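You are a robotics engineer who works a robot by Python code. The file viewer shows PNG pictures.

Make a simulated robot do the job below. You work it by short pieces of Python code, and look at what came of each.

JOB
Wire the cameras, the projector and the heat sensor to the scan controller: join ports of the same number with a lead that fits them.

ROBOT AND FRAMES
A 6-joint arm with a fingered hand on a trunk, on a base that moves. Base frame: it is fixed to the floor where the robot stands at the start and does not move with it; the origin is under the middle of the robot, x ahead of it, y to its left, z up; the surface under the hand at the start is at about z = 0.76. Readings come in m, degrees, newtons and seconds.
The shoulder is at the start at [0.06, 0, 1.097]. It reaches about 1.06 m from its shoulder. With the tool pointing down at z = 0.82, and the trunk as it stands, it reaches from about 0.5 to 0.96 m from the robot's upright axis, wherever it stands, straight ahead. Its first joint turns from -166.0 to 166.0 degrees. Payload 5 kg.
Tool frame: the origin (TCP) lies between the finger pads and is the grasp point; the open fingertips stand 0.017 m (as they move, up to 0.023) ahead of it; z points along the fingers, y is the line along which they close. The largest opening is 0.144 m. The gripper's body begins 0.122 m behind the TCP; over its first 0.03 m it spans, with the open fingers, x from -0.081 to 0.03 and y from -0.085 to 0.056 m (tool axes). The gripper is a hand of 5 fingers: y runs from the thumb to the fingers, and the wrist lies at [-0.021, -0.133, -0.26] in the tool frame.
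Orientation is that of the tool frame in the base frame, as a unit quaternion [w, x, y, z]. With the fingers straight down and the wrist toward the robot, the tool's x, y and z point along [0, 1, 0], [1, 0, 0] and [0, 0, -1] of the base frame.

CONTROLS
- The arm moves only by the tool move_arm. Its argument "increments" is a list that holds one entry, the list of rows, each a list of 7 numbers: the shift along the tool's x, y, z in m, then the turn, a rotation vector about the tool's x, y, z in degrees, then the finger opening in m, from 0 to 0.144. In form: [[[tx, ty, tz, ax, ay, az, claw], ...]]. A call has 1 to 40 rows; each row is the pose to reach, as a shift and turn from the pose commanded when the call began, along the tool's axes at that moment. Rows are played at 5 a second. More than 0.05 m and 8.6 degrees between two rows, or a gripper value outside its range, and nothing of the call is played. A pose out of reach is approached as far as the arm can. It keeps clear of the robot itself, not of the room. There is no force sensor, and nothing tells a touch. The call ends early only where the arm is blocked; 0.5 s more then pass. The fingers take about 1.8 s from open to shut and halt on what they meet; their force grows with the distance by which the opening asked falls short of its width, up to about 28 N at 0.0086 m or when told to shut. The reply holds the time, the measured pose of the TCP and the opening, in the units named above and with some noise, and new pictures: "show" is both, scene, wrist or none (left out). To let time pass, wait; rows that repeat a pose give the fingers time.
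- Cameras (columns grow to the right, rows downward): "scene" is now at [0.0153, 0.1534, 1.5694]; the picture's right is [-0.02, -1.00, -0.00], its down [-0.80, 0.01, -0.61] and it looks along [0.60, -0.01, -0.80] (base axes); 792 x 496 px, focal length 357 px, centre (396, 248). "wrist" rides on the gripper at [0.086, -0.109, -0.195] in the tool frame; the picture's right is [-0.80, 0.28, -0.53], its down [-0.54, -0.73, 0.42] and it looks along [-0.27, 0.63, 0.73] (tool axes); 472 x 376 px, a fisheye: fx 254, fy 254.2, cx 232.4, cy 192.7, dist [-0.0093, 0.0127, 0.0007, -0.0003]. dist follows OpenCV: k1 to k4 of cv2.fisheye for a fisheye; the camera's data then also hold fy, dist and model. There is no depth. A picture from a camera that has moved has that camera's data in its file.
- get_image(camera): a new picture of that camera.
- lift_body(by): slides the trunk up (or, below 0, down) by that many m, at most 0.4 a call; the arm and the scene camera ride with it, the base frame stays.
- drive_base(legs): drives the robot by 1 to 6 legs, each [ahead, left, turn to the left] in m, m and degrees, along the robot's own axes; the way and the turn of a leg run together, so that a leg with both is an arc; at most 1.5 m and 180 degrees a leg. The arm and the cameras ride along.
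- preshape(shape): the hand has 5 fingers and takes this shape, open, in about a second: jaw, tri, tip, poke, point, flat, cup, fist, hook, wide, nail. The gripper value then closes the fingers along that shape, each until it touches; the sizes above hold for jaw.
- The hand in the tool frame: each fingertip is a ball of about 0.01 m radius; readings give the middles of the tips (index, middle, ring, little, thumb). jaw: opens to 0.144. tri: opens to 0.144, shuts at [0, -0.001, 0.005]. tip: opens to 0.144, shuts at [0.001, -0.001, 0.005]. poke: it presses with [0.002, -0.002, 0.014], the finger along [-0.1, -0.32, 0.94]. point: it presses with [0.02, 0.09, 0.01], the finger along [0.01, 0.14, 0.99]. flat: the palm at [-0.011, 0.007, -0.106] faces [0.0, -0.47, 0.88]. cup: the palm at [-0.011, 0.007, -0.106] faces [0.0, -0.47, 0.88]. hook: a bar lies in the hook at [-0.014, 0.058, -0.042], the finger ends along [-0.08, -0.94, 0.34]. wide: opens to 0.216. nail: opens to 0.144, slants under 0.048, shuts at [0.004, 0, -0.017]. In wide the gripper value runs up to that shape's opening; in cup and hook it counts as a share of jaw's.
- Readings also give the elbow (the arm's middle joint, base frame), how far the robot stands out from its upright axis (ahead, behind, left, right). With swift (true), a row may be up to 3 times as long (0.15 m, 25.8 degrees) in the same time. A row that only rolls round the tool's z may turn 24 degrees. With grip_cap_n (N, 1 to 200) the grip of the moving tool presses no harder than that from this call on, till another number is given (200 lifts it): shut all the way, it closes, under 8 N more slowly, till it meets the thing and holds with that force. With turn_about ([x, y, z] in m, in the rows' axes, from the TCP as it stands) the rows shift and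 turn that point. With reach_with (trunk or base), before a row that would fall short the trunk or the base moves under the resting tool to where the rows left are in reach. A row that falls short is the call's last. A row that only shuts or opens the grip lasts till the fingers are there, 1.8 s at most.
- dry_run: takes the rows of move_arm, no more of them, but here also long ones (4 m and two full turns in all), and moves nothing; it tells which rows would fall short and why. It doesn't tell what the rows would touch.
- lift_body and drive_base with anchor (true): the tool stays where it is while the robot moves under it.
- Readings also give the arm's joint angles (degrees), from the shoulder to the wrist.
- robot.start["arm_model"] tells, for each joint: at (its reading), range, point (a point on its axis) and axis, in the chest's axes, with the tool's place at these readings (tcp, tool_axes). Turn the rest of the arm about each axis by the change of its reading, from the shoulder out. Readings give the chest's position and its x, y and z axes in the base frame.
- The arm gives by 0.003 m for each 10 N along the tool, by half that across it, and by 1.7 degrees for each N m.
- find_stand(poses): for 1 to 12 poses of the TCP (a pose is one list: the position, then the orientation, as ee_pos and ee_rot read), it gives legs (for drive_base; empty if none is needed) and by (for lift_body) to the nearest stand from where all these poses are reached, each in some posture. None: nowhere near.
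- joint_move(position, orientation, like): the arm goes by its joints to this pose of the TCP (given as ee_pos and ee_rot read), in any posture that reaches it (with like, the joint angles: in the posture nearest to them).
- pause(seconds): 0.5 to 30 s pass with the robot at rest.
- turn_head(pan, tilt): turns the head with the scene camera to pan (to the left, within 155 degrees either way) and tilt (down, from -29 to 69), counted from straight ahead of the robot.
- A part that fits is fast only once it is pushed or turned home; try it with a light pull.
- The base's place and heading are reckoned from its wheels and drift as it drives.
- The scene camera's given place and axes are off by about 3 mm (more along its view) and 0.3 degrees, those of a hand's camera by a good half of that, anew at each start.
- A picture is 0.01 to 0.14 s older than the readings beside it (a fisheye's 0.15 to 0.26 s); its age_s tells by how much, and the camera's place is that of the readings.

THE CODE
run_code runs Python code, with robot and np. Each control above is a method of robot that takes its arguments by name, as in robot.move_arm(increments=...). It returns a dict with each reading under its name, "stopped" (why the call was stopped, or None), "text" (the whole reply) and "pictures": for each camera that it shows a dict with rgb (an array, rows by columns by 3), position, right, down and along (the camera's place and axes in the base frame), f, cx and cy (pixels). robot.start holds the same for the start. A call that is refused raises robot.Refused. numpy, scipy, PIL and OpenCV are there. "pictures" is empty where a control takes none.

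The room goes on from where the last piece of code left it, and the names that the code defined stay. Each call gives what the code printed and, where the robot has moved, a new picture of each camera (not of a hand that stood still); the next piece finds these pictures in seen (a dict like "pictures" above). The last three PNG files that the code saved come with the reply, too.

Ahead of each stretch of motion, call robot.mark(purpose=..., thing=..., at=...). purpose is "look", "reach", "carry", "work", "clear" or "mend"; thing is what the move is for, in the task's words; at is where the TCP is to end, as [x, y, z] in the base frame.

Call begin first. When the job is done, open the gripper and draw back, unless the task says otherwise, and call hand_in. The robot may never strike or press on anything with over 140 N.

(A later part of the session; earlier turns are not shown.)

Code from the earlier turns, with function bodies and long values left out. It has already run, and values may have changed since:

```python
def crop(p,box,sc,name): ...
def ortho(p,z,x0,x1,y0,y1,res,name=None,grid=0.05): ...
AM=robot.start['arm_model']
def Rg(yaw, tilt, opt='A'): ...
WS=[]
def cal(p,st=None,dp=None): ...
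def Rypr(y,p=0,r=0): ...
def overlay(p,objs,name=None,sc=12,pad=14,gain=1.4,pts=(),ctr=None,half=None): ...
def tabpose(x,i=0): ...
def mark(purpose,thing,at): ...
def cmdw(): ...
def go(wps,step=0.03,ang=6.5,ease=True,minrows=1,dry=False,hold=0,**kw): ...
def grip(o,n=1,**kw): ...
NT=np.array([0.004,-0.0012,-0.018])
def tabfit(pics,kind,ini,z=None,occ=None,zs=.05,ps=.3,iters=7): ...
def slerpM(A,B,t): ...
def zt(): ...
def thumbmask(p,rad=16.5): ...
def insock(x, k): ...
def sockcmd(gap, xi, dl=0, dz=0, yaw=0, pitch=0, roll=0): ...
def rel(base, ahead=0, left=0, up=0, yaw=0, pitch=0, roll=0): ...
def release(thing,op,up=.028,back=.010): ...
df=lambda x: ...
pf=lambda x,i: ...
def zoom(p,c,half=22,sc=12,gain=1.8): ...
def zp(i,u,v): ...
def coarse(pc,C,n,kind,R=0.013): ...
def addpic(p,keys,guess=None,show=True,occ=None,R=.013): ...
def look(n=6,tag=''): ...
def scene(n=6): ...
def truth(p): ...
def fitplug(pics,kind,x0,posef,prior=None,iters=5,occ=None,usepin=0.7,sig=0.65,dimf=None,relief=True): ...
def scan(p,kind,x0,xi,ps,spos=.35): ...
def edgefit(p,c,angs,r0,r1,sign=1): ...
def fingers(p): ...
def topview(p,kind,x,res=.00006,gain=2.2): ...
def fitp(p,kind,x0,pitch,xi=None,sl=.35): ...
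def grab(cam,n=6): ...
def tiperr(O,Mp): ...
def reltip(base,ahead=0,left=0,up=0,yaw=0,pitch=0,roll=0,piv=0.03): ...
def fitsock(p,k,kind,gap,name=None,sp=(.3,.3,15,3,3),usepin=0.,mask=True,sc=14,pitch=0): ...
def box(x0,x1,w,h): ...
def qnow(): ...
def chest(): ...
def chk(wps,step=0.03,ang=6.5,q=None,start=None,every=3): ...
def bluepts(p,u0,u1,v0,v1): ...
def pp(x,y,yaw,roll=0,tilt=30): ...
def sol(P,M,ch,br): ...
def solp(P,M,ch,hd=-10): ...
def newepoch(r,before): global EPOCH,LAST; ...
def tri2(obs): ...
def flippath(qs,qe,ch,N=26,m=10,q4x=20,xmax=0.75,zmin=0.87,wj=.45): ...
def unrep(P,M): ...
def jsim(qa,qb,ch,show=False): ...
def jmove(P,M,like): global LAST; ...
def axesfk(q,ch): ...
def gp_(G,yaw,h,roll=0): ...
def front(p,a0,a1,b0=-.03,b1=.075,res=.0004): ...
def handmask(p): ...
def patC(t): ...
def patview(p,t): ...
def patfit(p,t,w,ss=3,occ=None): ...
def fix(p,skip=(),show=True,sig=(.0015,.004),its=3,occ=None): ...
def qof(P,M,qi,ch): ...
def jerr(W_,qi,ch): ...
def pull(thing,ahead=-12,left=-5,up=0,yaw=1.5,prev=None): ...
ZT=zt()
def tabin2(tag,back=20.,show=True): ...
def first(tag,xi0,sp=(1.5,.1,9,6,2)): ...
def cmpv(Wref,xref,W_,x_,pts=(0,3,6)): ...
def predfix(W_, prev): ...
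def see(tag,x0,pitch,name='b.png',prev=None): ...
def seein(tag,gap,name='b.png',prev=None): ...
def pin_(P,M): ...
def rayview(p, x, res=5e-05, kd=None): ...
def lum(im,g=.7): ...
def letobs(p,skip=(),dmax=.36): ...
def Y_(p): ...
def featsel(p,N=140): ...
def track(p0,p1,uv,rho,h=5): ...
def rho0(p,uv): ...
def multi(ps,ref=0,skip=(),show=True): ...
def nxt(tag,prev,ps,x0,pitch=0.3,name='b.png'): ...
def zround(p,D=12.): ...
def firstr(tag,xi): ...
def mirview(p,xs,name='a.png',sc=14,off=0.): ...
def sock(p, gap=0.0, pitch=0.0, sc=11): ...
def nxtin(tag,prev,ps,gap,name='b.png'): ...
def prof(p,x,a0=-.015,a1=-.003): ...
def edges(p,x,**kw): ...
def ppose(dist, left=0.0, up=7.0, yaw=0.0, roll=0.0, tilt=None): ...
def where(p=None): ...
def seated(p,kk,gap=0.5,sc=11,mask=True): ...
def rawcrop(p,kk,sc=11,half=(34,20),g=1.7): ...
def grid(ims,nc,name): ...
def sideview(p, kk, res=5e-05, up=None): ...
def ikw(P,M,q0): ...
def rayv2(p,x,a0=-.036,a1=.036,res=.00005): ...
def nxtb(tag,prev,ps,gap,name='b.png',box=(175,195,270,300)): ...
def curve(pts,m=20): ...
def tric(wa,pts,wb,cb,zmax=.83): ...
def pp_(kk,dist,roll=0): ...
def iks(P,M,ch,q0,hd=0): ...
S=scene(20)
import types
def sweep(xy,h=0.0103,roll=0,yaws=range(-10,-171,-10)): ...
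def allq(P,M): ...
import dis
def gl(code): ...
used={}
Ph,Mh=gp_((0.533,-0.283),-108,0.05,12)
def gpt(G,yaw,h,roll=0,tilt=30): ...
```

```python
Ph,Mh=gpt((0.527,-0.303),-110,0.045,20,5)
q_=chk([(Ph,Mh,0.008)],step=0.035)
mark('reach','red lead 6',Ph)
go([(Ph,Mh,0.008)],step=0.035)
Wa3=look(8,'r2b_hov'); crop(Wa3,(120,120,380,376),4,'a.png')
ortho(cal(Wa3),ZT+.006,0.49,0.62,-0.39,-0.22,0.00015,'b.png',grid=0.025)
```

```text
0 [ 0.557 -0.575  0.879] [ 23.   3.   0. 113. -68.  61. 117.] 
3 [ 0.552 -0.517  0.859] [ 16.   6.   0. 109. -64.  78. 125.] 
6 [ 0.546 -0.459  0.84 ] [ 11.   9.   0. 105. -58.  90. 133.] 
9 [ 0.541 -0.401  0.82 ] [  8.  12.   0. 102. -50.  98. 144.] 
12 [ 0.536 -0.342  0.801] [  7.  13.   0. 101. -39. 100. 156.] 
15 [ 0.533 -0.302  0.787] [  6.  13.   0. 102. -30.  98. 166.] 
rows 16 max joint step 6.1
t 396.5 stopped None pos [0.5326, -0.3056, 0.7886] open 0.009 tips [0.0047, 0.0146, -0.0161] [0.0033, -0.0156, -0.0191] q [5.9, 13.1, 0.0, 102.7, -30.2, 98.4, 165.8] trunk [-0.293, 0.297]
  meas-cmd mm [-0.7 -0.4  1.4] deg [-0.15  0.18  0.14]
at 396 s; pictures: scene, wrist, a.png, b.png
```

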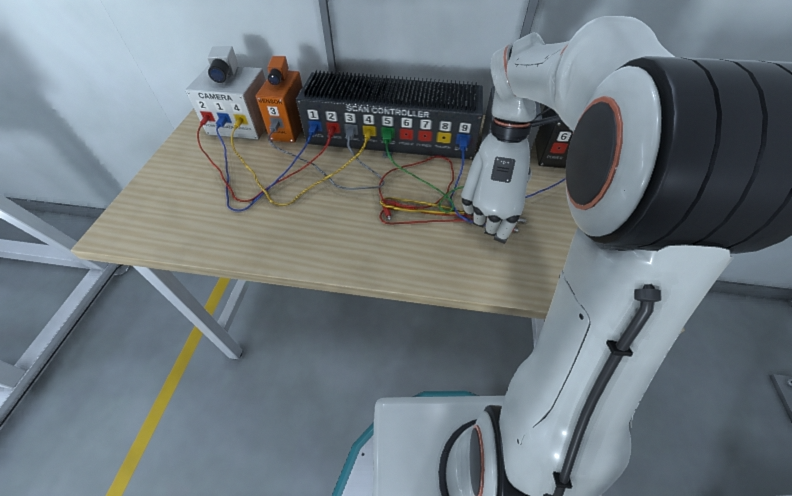

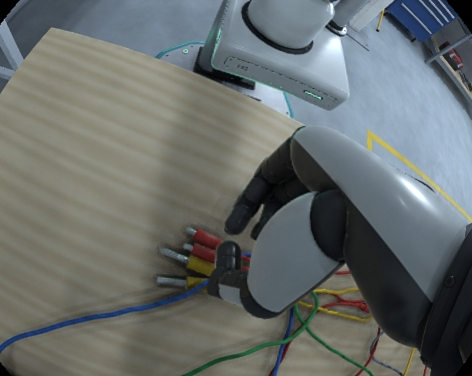

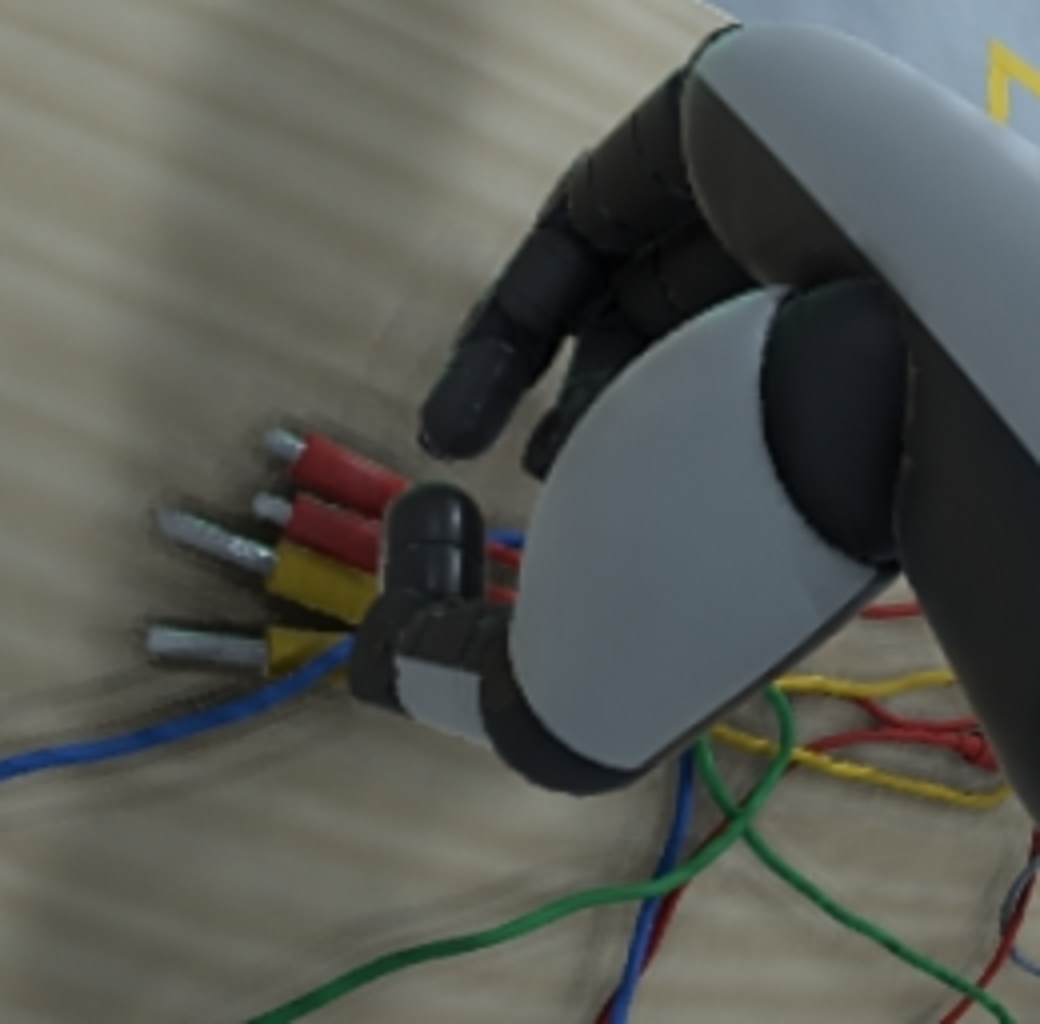

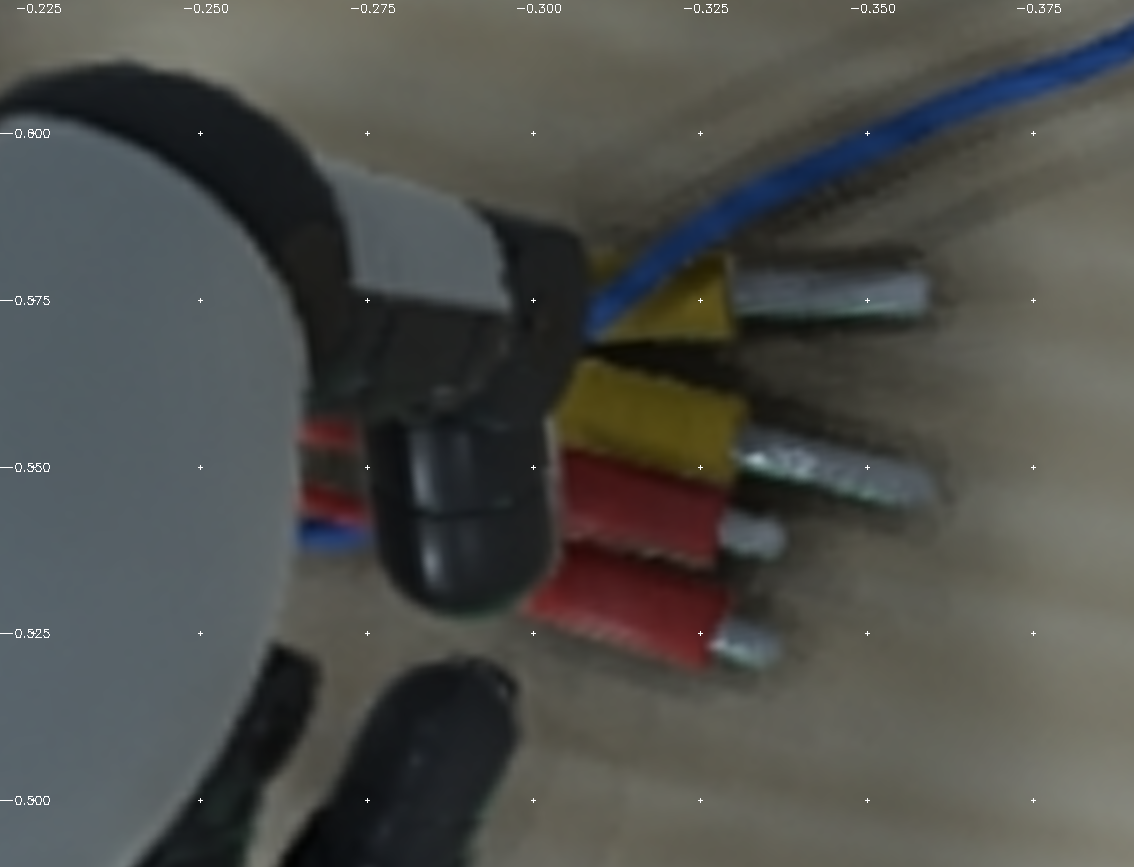

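```python
for p_ in WS:
    t_=p_.get('tips')
    if t_ is None: continue
    d_=np.linalg.norm(t_[0]-t_[4])
    if p_['tag'] and d_<0.034: print(p_['tag'],round(d_*1e3,1),end=' | ')
w_=cal(Wa3)
xR2b=tabfit([w_],'red',[524.7,-327.5,-108],occ=[thumbmask(Wa3)])
overlay(w_,[('red',*tabpose(xR2b))],'a.png',sc=12)
crop(Wa3,(210,205,260,275),14,'b.png')
```

```text
shut1 28.8 | shut15 28.4 | ease 31.5 | lift2 14.4 | pre_c9 31.6 | in_c9 31.6 | in_c9b 31.6 | in2_c9 32.7 | in3_c9 33.0 | pre_d9 32.0 | in_d9 30.7 | back_d9 33.2 | in_d9b 32.5 | home_d9 31.9 | pull_d9 32.9 | regrip 31.3 | push_d9 30.2 | push2_d9 30.2 | push3_d9 30.2 | pull2_d9 33.8 | shut_gya 32.2 | lift_gya 31.3 | set_gya 31.5 | pre_c3 32.1 | near_c3 32.5 | near_c3 32.5 | near_c3b 32.5 | in_c3 31.1 | in2_c3 31.5 | in3_c3 32.2 | in4_c3 32.2 | c3_chk 32.2 | c3_press 32.4 | c3_pull 33.1 | gyb_shut 33.4 | gyb_lift 30.9 | gyb_mid 30.9 | drv1 30.9 | drv2 29.1 | tens 29.1 | gyb_full 31.7 | d3_16 31.4 | d3_3 31.4 | d3_in 30.6 | d3_in2 31.6 | d3_in3 31.6 | d3_home 30.8 | d3_pull 31.9 | b1_shut 33.5 | d1_14 32.8 | d1_3 32.8 | d1_1 32.8 | d1_in 31.8 | d1_in2 30.6 | d1_home 31.3 | d1_pull 33.9 | Wn2 19.3 | Wn3 17.0 | Wn4 17.0 | Wn7 29.5 | Wo1 27.3 | Wo1b 27.3 | Wo2 27.3 | Wo3 27.3 | Wo4 26.7 | Wo5 26.4 | Wo6 26.7 | Wo7 25.8 | Wo8 27.5 | Wp2 29.9 | Wq1 26.9 | Wq2 26.9 | Wq3 26.9 | Wq4 26.9 | Wq5 28.0 | Wq6 28.0 | Wq7 26.7 | Wr2 31.4 | Ws1 33.7 | Ws2 33.4 | Ws3 33.4 | Ws4 30.8 | Ws5 32.5 | Ws6 31.5 | Ws8 25.0 | Ws9 25.3 | Ws10 25.3 | Ws11 25.5 | Wt2 17.6 | Wt4 26.3 | Wu1 27.4 | Wu2 27.4 | Wu3 27.4 | Wu4 26.5 | Wu5 26.6 | Wu6 26.6 | Wu7 27.0 | Wv2 21.9 | Wv3 21.9 | Wv4 21.1 | Wv5 22.2 | Ww2 26.4 | Wx1 27.1 | Wx2 27.1 | Wx3 27.1 | Wx4 26.3 | Wx6 21.1 | Wx7 20.4 | Wx8 21.2 | c4up 31.1 | r2b_hov 30.4 | red table pose [ 524.95 -327.55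  765.82 -108.99   -0.16] sd [0.05 0.06 0.05 0.19 0.32] rms 0.67
at 396 s; pictures: a.png, b.png
```

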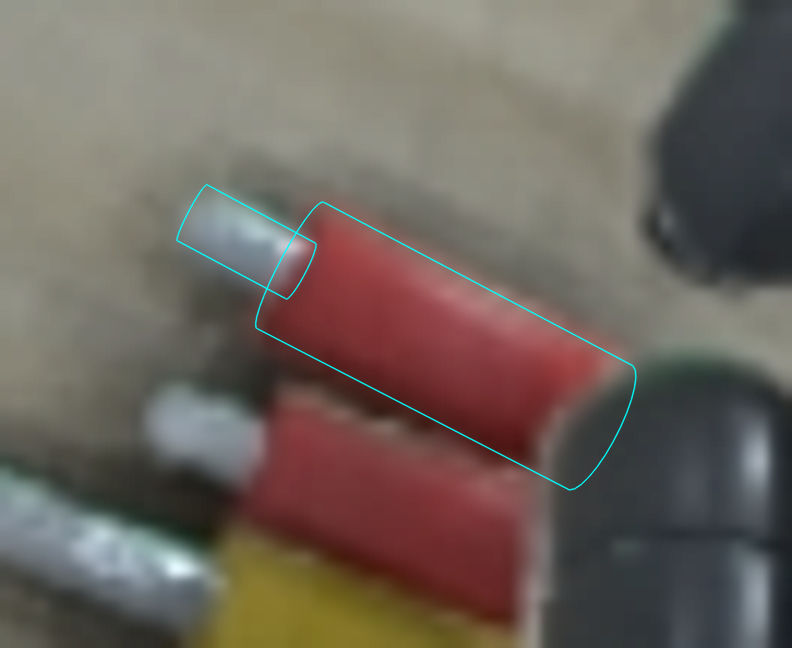

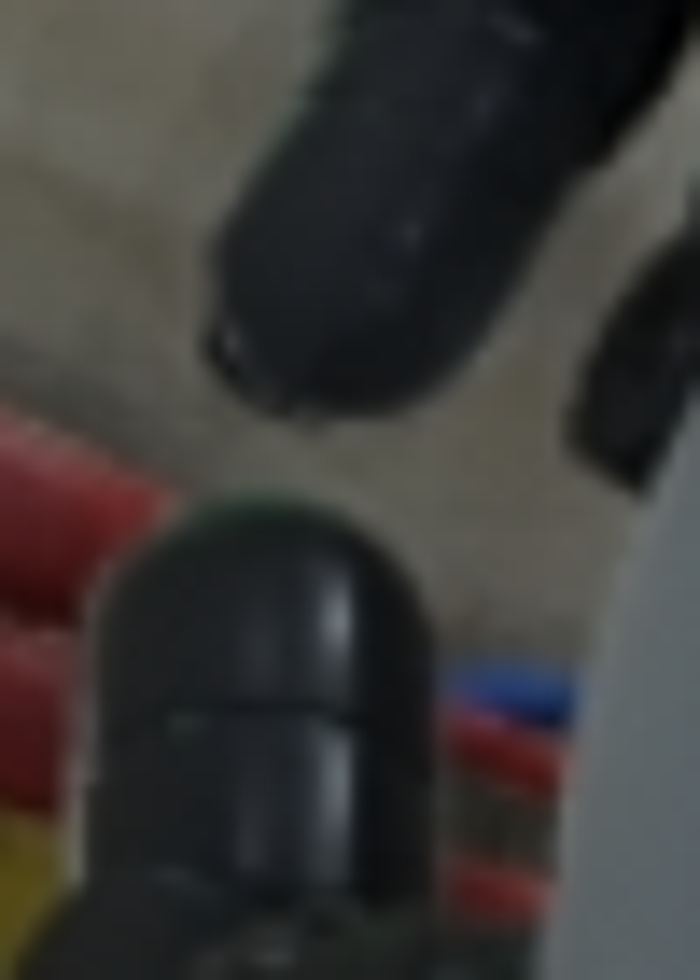

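```python
def groove(x,back,lat,h,adv=0.,roll=16,tilt=5,yaw=None,side=0.):
    O_,Mp_=tabpose(x); G_=O_+Mp_[:,0]*(adv-back)*1e-3+Mp_[:,1]*(lat+side)*1e-3
    return gpt(G_,x[3] if yaw is None else yaw,h*1e-3,roll,tilt)
wp_=[(*groove(xR2b,15,-5,26),0.003),(*groove(xR2b,15,-5,17.5),0.003,0.005),(*groove(xR2b,15,-5,17.5,25),0.003,0.007)]
mark('work','red lead 6',wp_[-1][0])
go(wp_,step=0.012,grip_cap_n=200)
Wa4=look(6,'r2b_g1'); crop(Wa4,(150,190,290,320),7,'a.png')
ortho(cal(Wa4),ZT+.006,0.47,0.60,-0.42,-0.25,0.00015,'b.png',grid=0.025); print(fingers(Wa3),fingers(Wa4))
```

```text
t 399.0 stopped None pos [0.5209, -0.3391, 0.7599] open 0.0024 tips [0.005, 0.0119, -0.0159] [0.0051, -0.0138, -0.0157] q [10.2, 16.8, 0.0, 102.3, -31.4, 99.0, 160.2] trunk [-0.293, 0.297]
  meas-cmd mm [-1.  -2.1  0.5] deg [-0.01  0.08  0.35]
(array([228.48171627, 252.38822901]), array([233.22334027, 226.37857196])) (array([227.63351066, 250.7039849 ]), array([233.01843791, 226.70869877]))
at 399 s; pictures: scene, wrist, a.png, b.png
```

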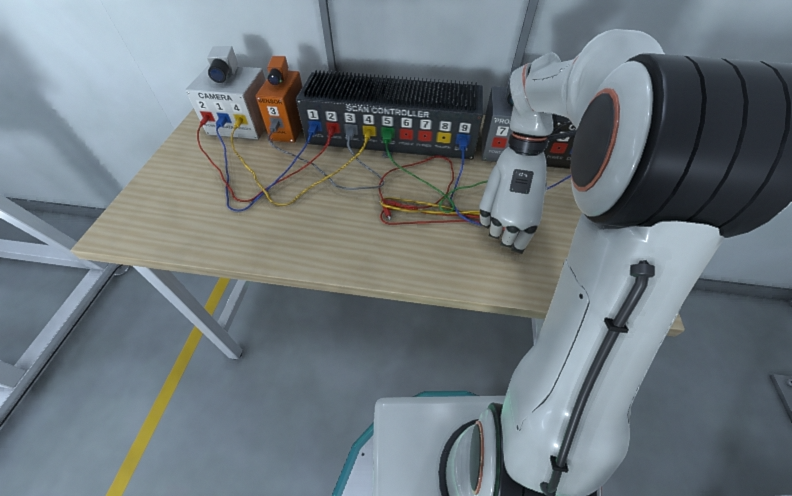

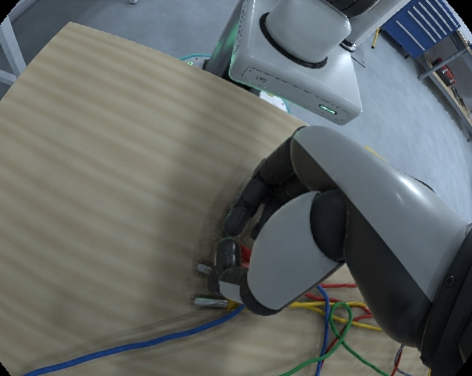

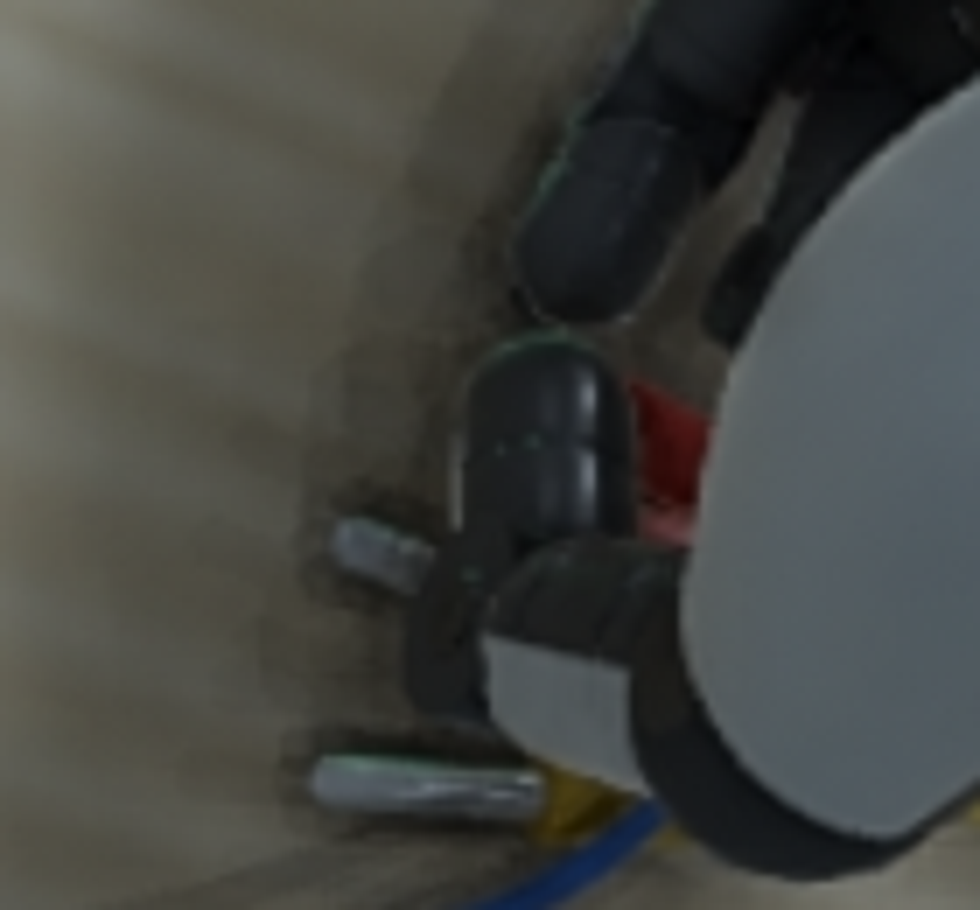

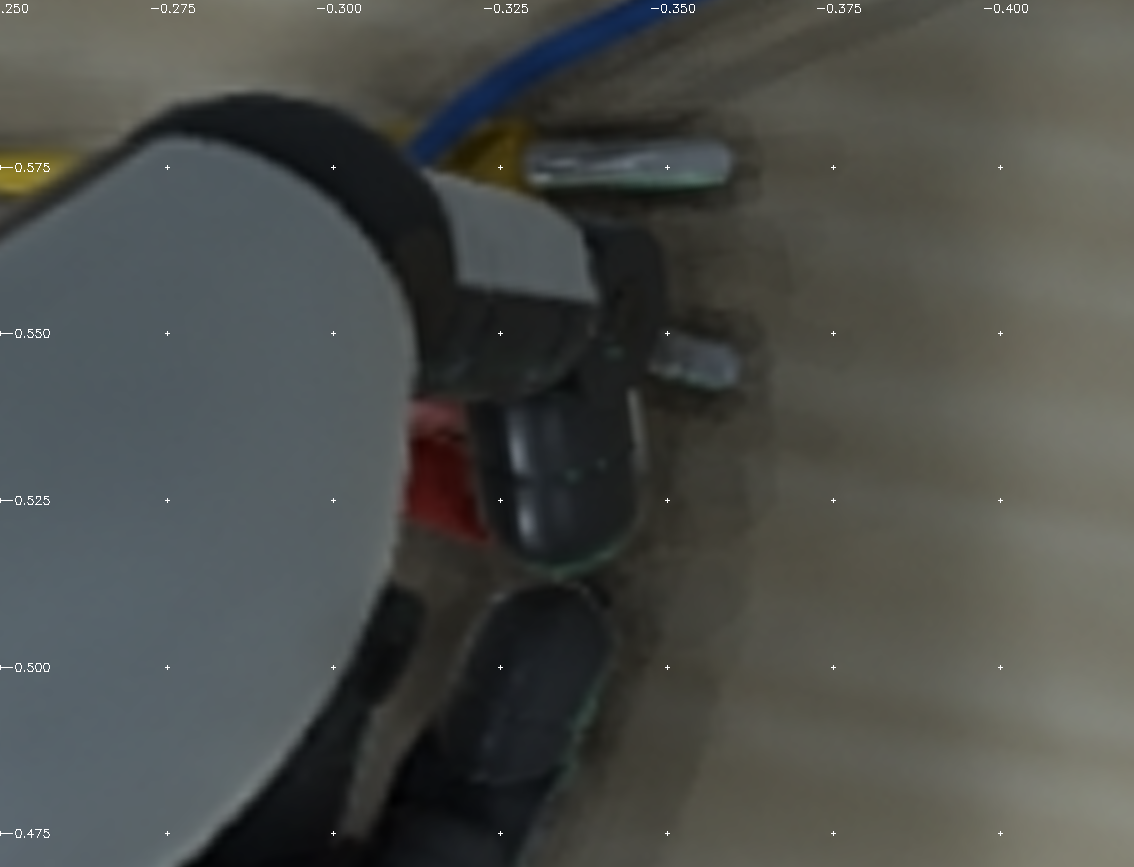

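```python
wp_=[(*groove(xR2b,0,-5,23,roll=18),0.005),(*groove(xR2b,23,-5.5,22,roll=18),0.006),(*groove(xR2b,19,-5.5,17.5,roll=18),0.006,0.004),(*groove(xR2b,14,-5.5,16.0,roll=18),0.006,0.004)]
mark('mend','red lead 6',wp_[-1][0])
go(wp_,step=0.010,grip_cap_n=200)
grip(0.0,grip_cap_n=8)
Wa5=look(6,'r2b_g2'); crop(Wa5,(150,190,290,320),7,'a.png')
ortho(cal(Wa5),ZT+.006,0.47,0.60,-0.42,-0.25,0.00015,'b.png',grid=0.025); print(fingers(Wa5),np.linalg.norm(Wa5['tips'][0]-Wa5['tips'][4]))
```

```text
t 401.5 stopped None pos [0.5268, -0.3151, 0.7609] open 0.0063 tips [0.0051, 0.0129, -0.0154] [0.003, -0.015, -0.0181] q [7.3, 15.8, 0.0, 103.5, -29.5, 96.3, 164.1] trunk [-0.293, 0.297]
  meas-cmd mm [-3.2 -0.7  2.8] deg [0.15 0.05 0.25]
t 402.6 stopped None pos [0.5266, -0.3156, 0.7609] open 0.0068 tips [0.0036, 0.0129, -0.0161] [0.003, -0.015, -0.0181] q [7.4, 15.8, 0.0, 103.5, -29.5, 96.3, 164.1] trunk [-0.293, 0.297]
  meas-cmd mm [-3.4 -1.2  2.8] deg [0.09 0.14 0.23]
(array([227.44487223, 252.50894326]), array([234.1783221 , 225.78143663])) 0.027978027092702588
at 403 s; pictures: scene, wrist, a.png, b.png
```

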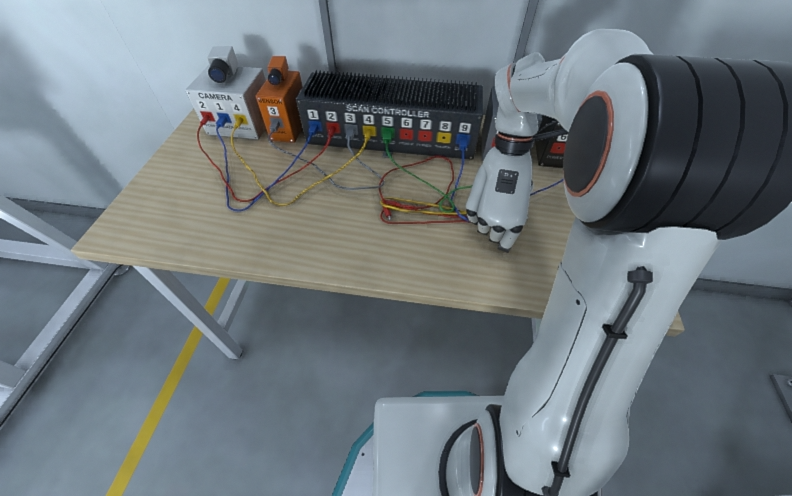

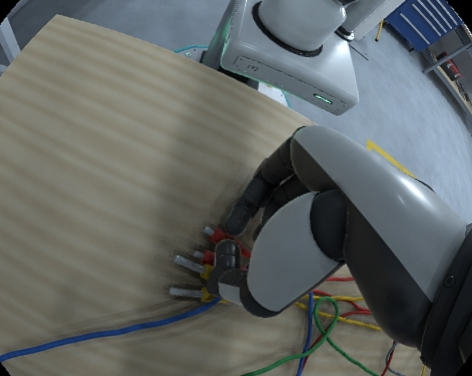

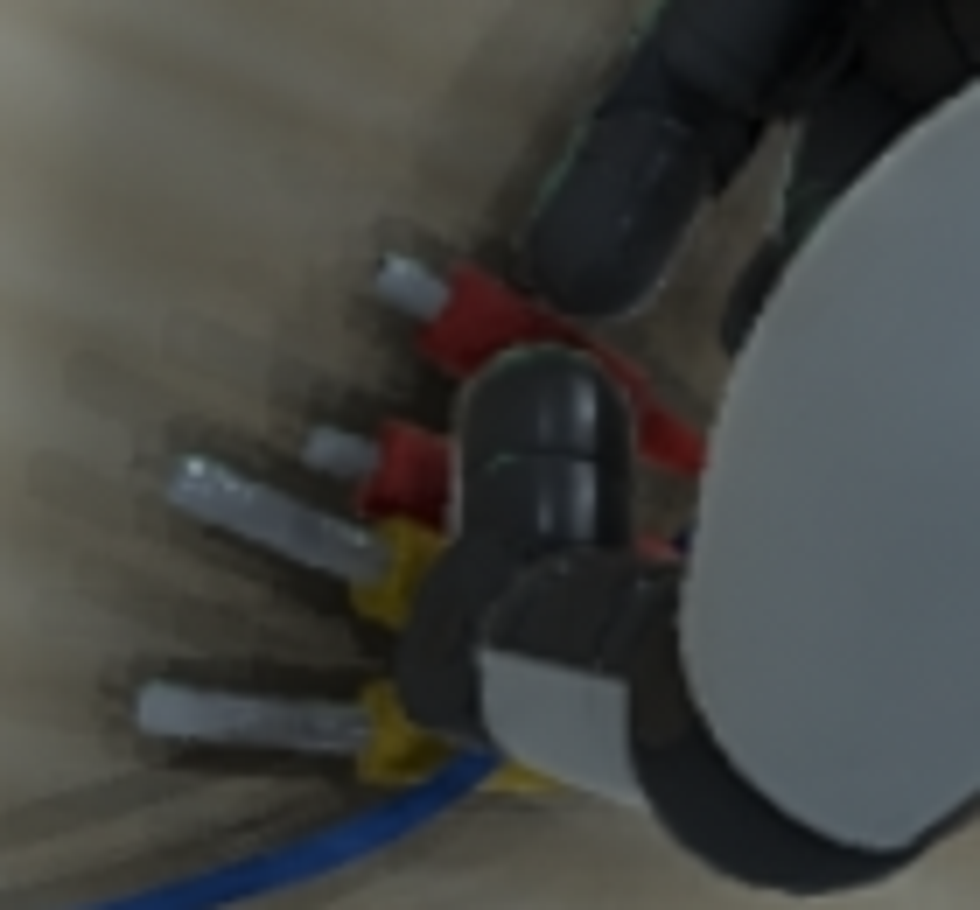

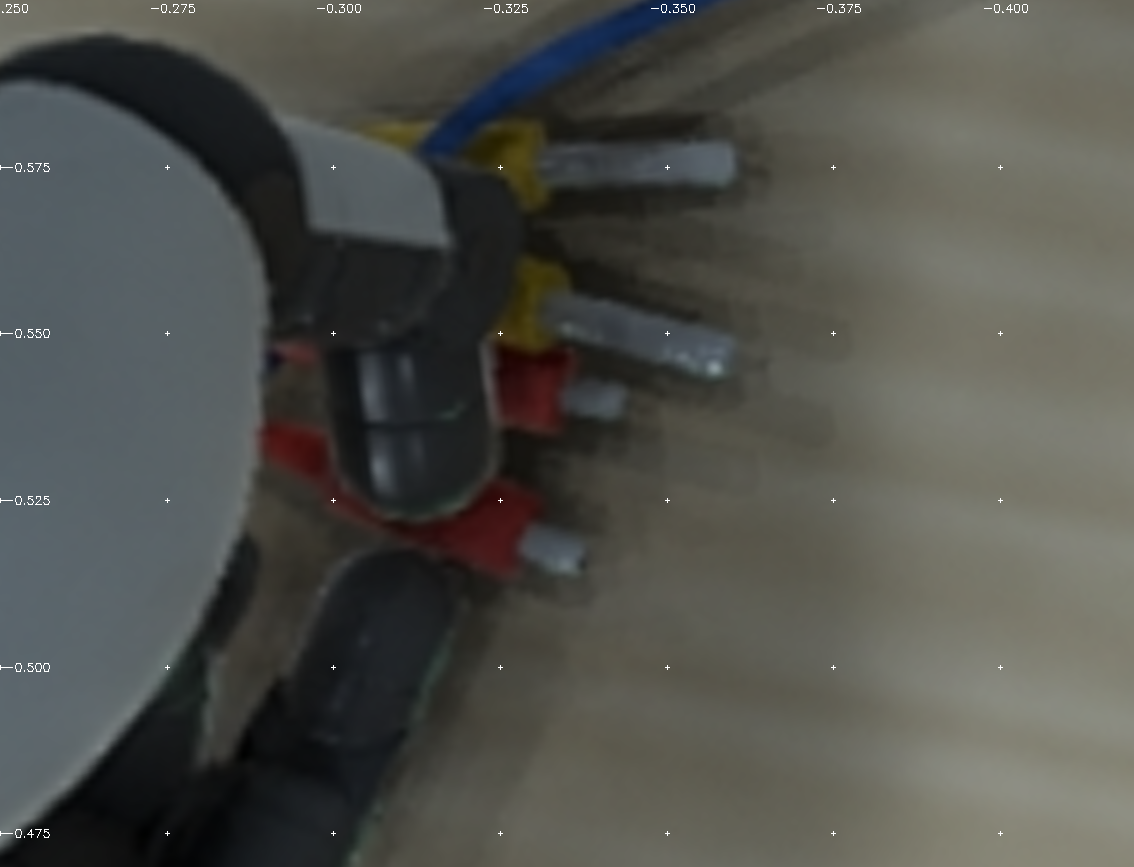

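```python
wp_=[(*groove(xR2b,14,-5.5,16.5,adv=5,side=-9,roll=17),0.0,0.005),(*groove(xR2b,14,-5.5,16.5,adv=30,side=-12,roll=15),0.0,0.010)]
mark('work','red lead 6',wp_[-1][0])
go(wp_,step=0.010,grip_cap_n=8)
Wa6=look(6,'r2b_g3'); crop(Wa6,(150,190,290,320),7,'a.png')
print(fingers(Wa6),np.linalg.norm(Wa6['tips'][0]-Wa6['tips'][4]))
```

```text
t 404.3 stopped None pos [0.5074, -0.3392, 0.7596] open 0.0067 tips [0.0036, 0.0129, -0.0161] [0.003, -0.015, -0.0181] q [10.5, 15.5, 0.0, 104.3, -31.6, 99.1, 159.7] trunk [-0.293, 0.297]
  meas-cmd mm [-0.4 -0.8  1.2] deg [-0.3  -0.13  0.39]
(array([227.38402642, 252.40069597]), array([234.19104025, 225.8994898 ])) 0.027978027092702588
at 405 s; pictures: scene, wrist, a.png
```

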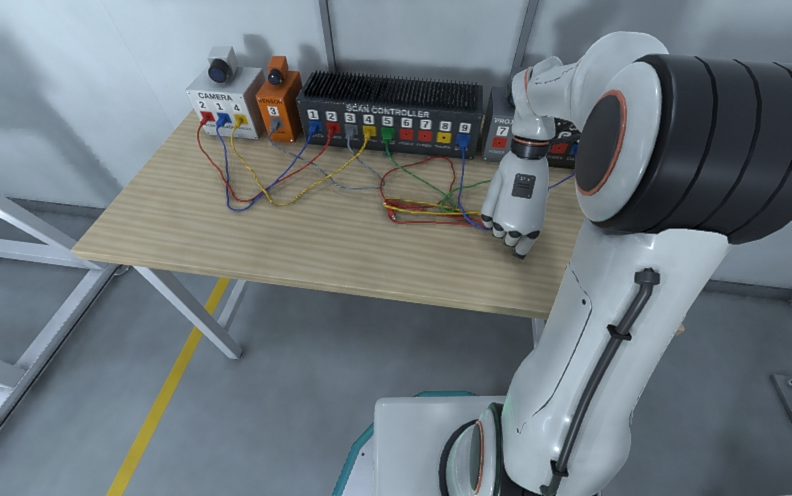

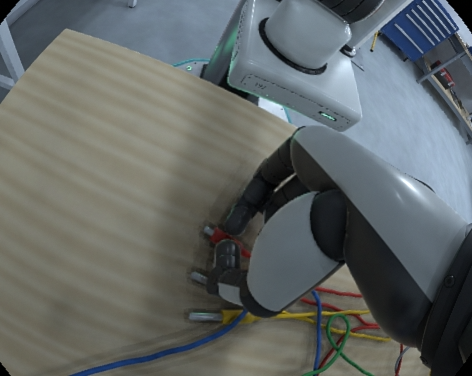

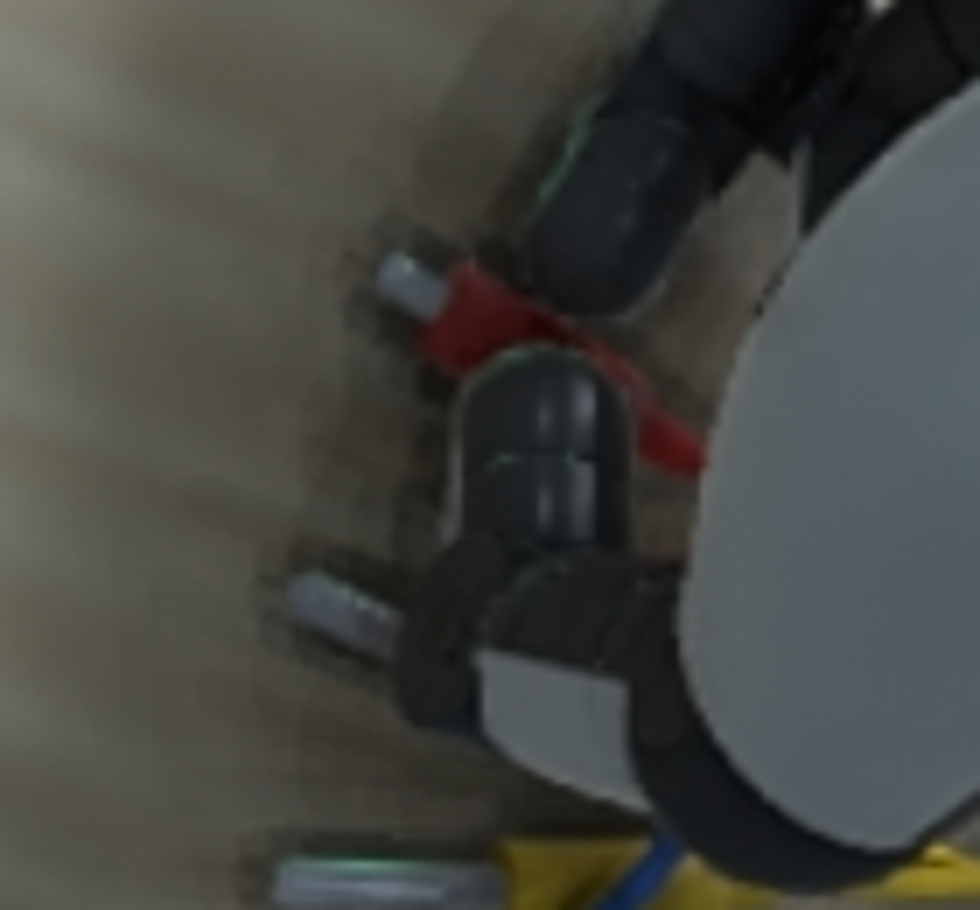

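```python
wp_=[(*groove(xR2b,14,-5.5,16.0,adv=68,side=-10,roll=12),0.0)]
mark('work','red lead 6',wp_[-1][0])
go(wp_,step=0.014,grip_cap_n=8)
Wa7=look(6,'r2b_g4'); crop(Wa7,(150,190,330,350),6,'a.png')
w_=cal(Wa7); O_,Mp_=tabpose(xR2b); F_=O_+Mp_[:,0]*.068-Mp_[:,1]*.013
xR2b2=tabfit([w_],'red',[F_[0]*1e3,F_[1]*1e3,-112],occ=[thumbmask(Wa7)],zs=1.,ps=2.)
overlay(w_,[('red',*tabpose(xR2b2))],'b.png',sc=12)
print(fingers(Wa7),np.linalg.norm(Wa7['tips'][0]-Wa7['tips'][4]))
ortho(w_,ZT+.006,0.46,0.62,-0.43,-0.20,0.0002,'c.png',grid=0.025)
```

```text
t 405.8 stopped None pos [0.4943, -0.3758, 0.7607] open 0.0068 tips [0.005, 0.0132, -0.0163] [0.003, -0.015, -0.0181] q [15.0, 17.4, 0.0, 102.3, -34.8, 103.1, 153.7] trunk [-0.293, 0.297]
  meas-cmd mm [-1.9 -1.2  3. ] deg [ 0.05 -0.04  0.44]
red table pose [ 488.2  -387.25  765.83 -109.89   -4.06] sd [0.21 0.3  0.9  0.49 1.25] rms 0.41
(array([227.43993588, 252.75102024]), array([234.10836854, 226.04961073])) 0.028328077943976362
at 406 s; pictures: scene, wrist, a.png, b.png, c.png
```

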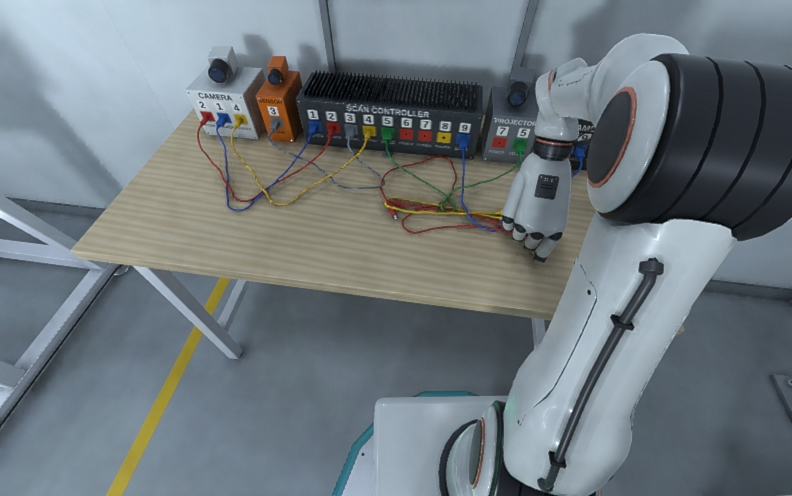

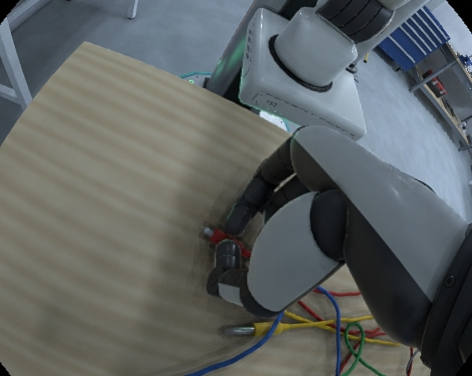

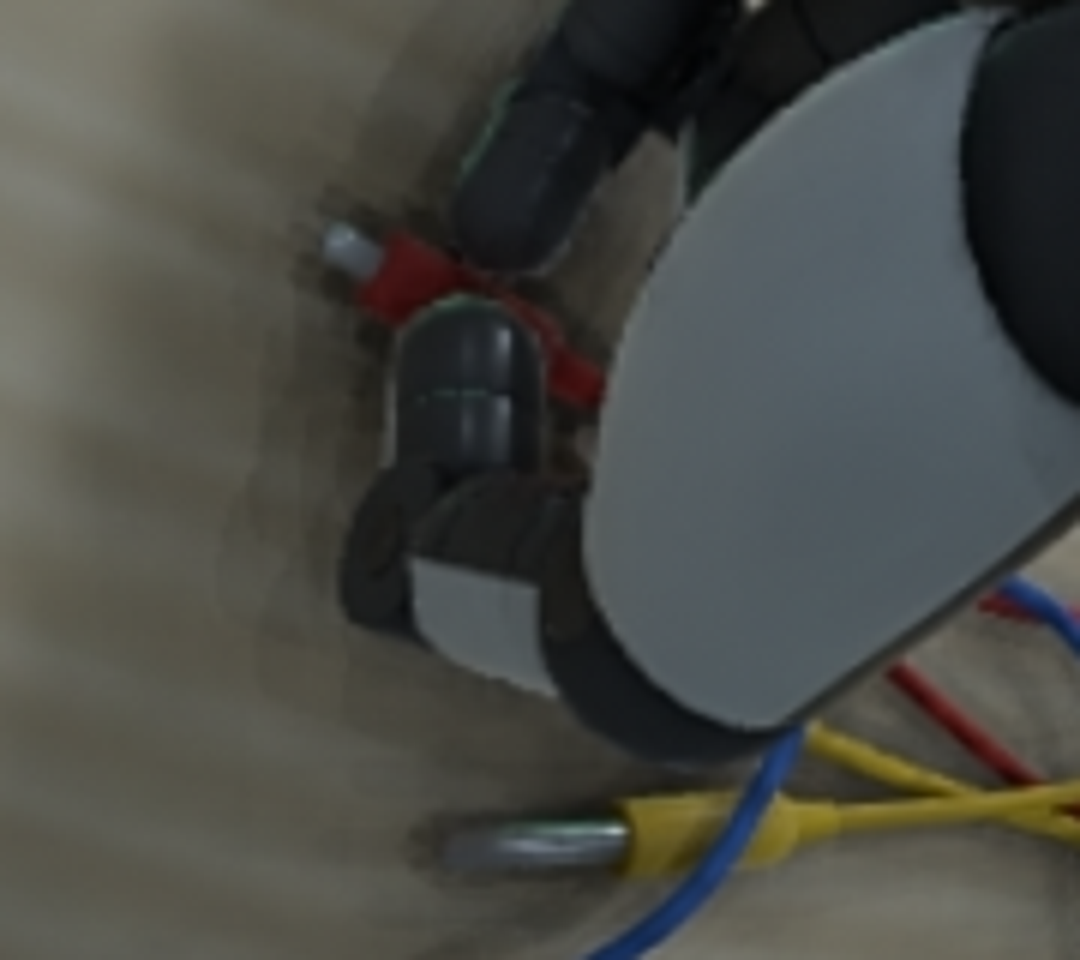

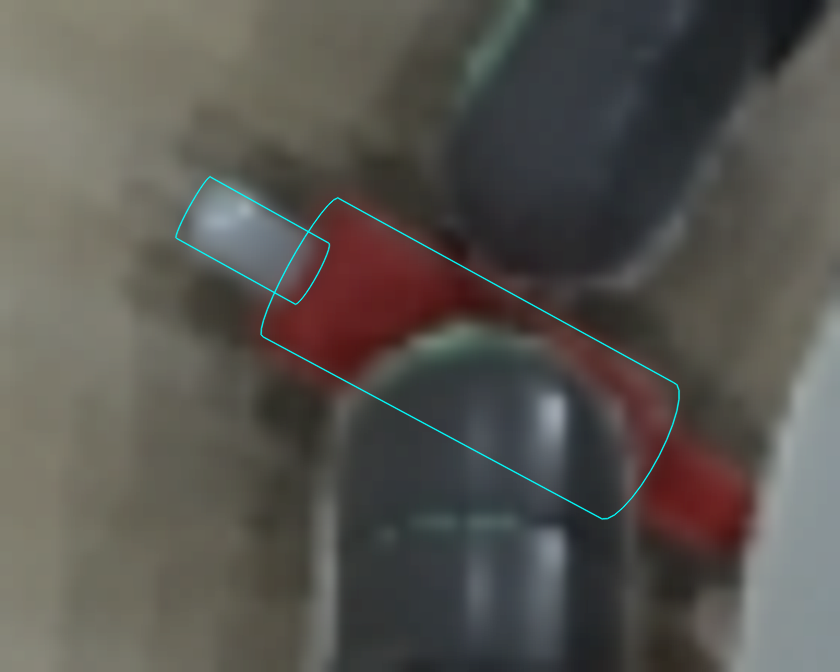

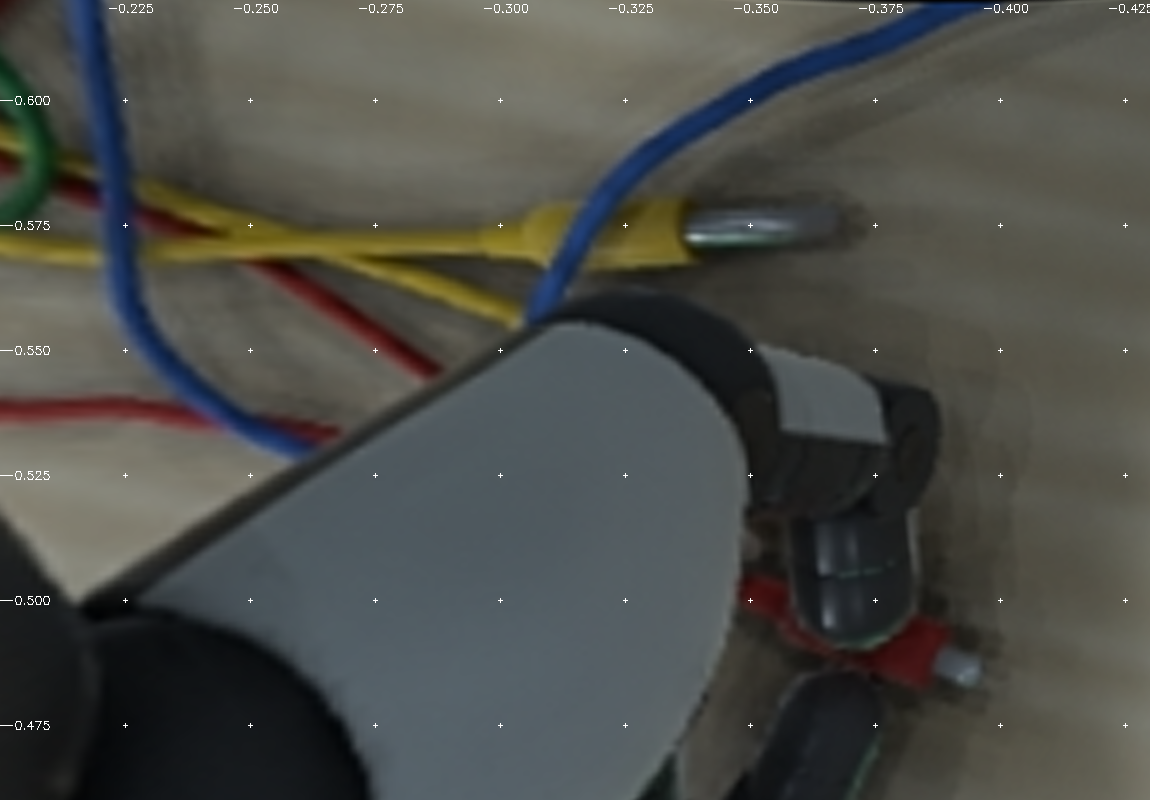

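```python
P_,M_=cmdw(); G0=(P_+M_@NT)
wp_=[(*gpt(G0[:2]+[0,-0.004],-109,0.024,12,5),0.0,0.006),(*gpt((0.497,-0.42),-100,0.023,9,6),0.0),(*gpt((0.500,-0.432),-98,0.0165,7,7),0.0,0.008)]
mark('carry','red lead 6',wp_[-1][0])
go(wp_,step=0.016,grip_cap_n=8)
Wa8=look(6,'r2b_g5'); w_=cal(Wa8)
xR2b2=tabfit([w_],'red',[498,-445,-99],occ=[thumbmask(Wa8)],zs=1.,ps=2.)
overlay(w_,[('red',*tabpose(xR2b2))],'b.png',sc=12)
print(fingers(Wa8),np.linalg.norm(Wa8['tips'][0]-Wa8['tips'][4]))
ortho(w_,ZT+.006,0.46,0.62,-0.48,-0.22,0.0002,'c.png',grid=0.025)
```

```text
t 407.7 stopped None pos [0.5, -0.4358, 0.7607] open 0.0061 tips [0.004, 0.0144, -0.014] [0.0028, -0.014, -0.018] q [17.9, 23.4, 0.0, 95.2, -46.6, 109.9, 139.2] trunk [-0.293, 0.297]
  meas-cmd mm [-1.2 -2.9  2.7] deg [-0.24  0.27  0.51]
red table pose [ 496.82 -447.48  765.71  -99.67   -2.67] sd [0.34 0.23 0.88 0.61 1.12] rms 0.48
(array([228.30064656, 251.48382248]), array([233.84504146, 225.51205185])) 0.02870540018881465
at 408 s; pictures: scene, wrist, b.png, c.png
```

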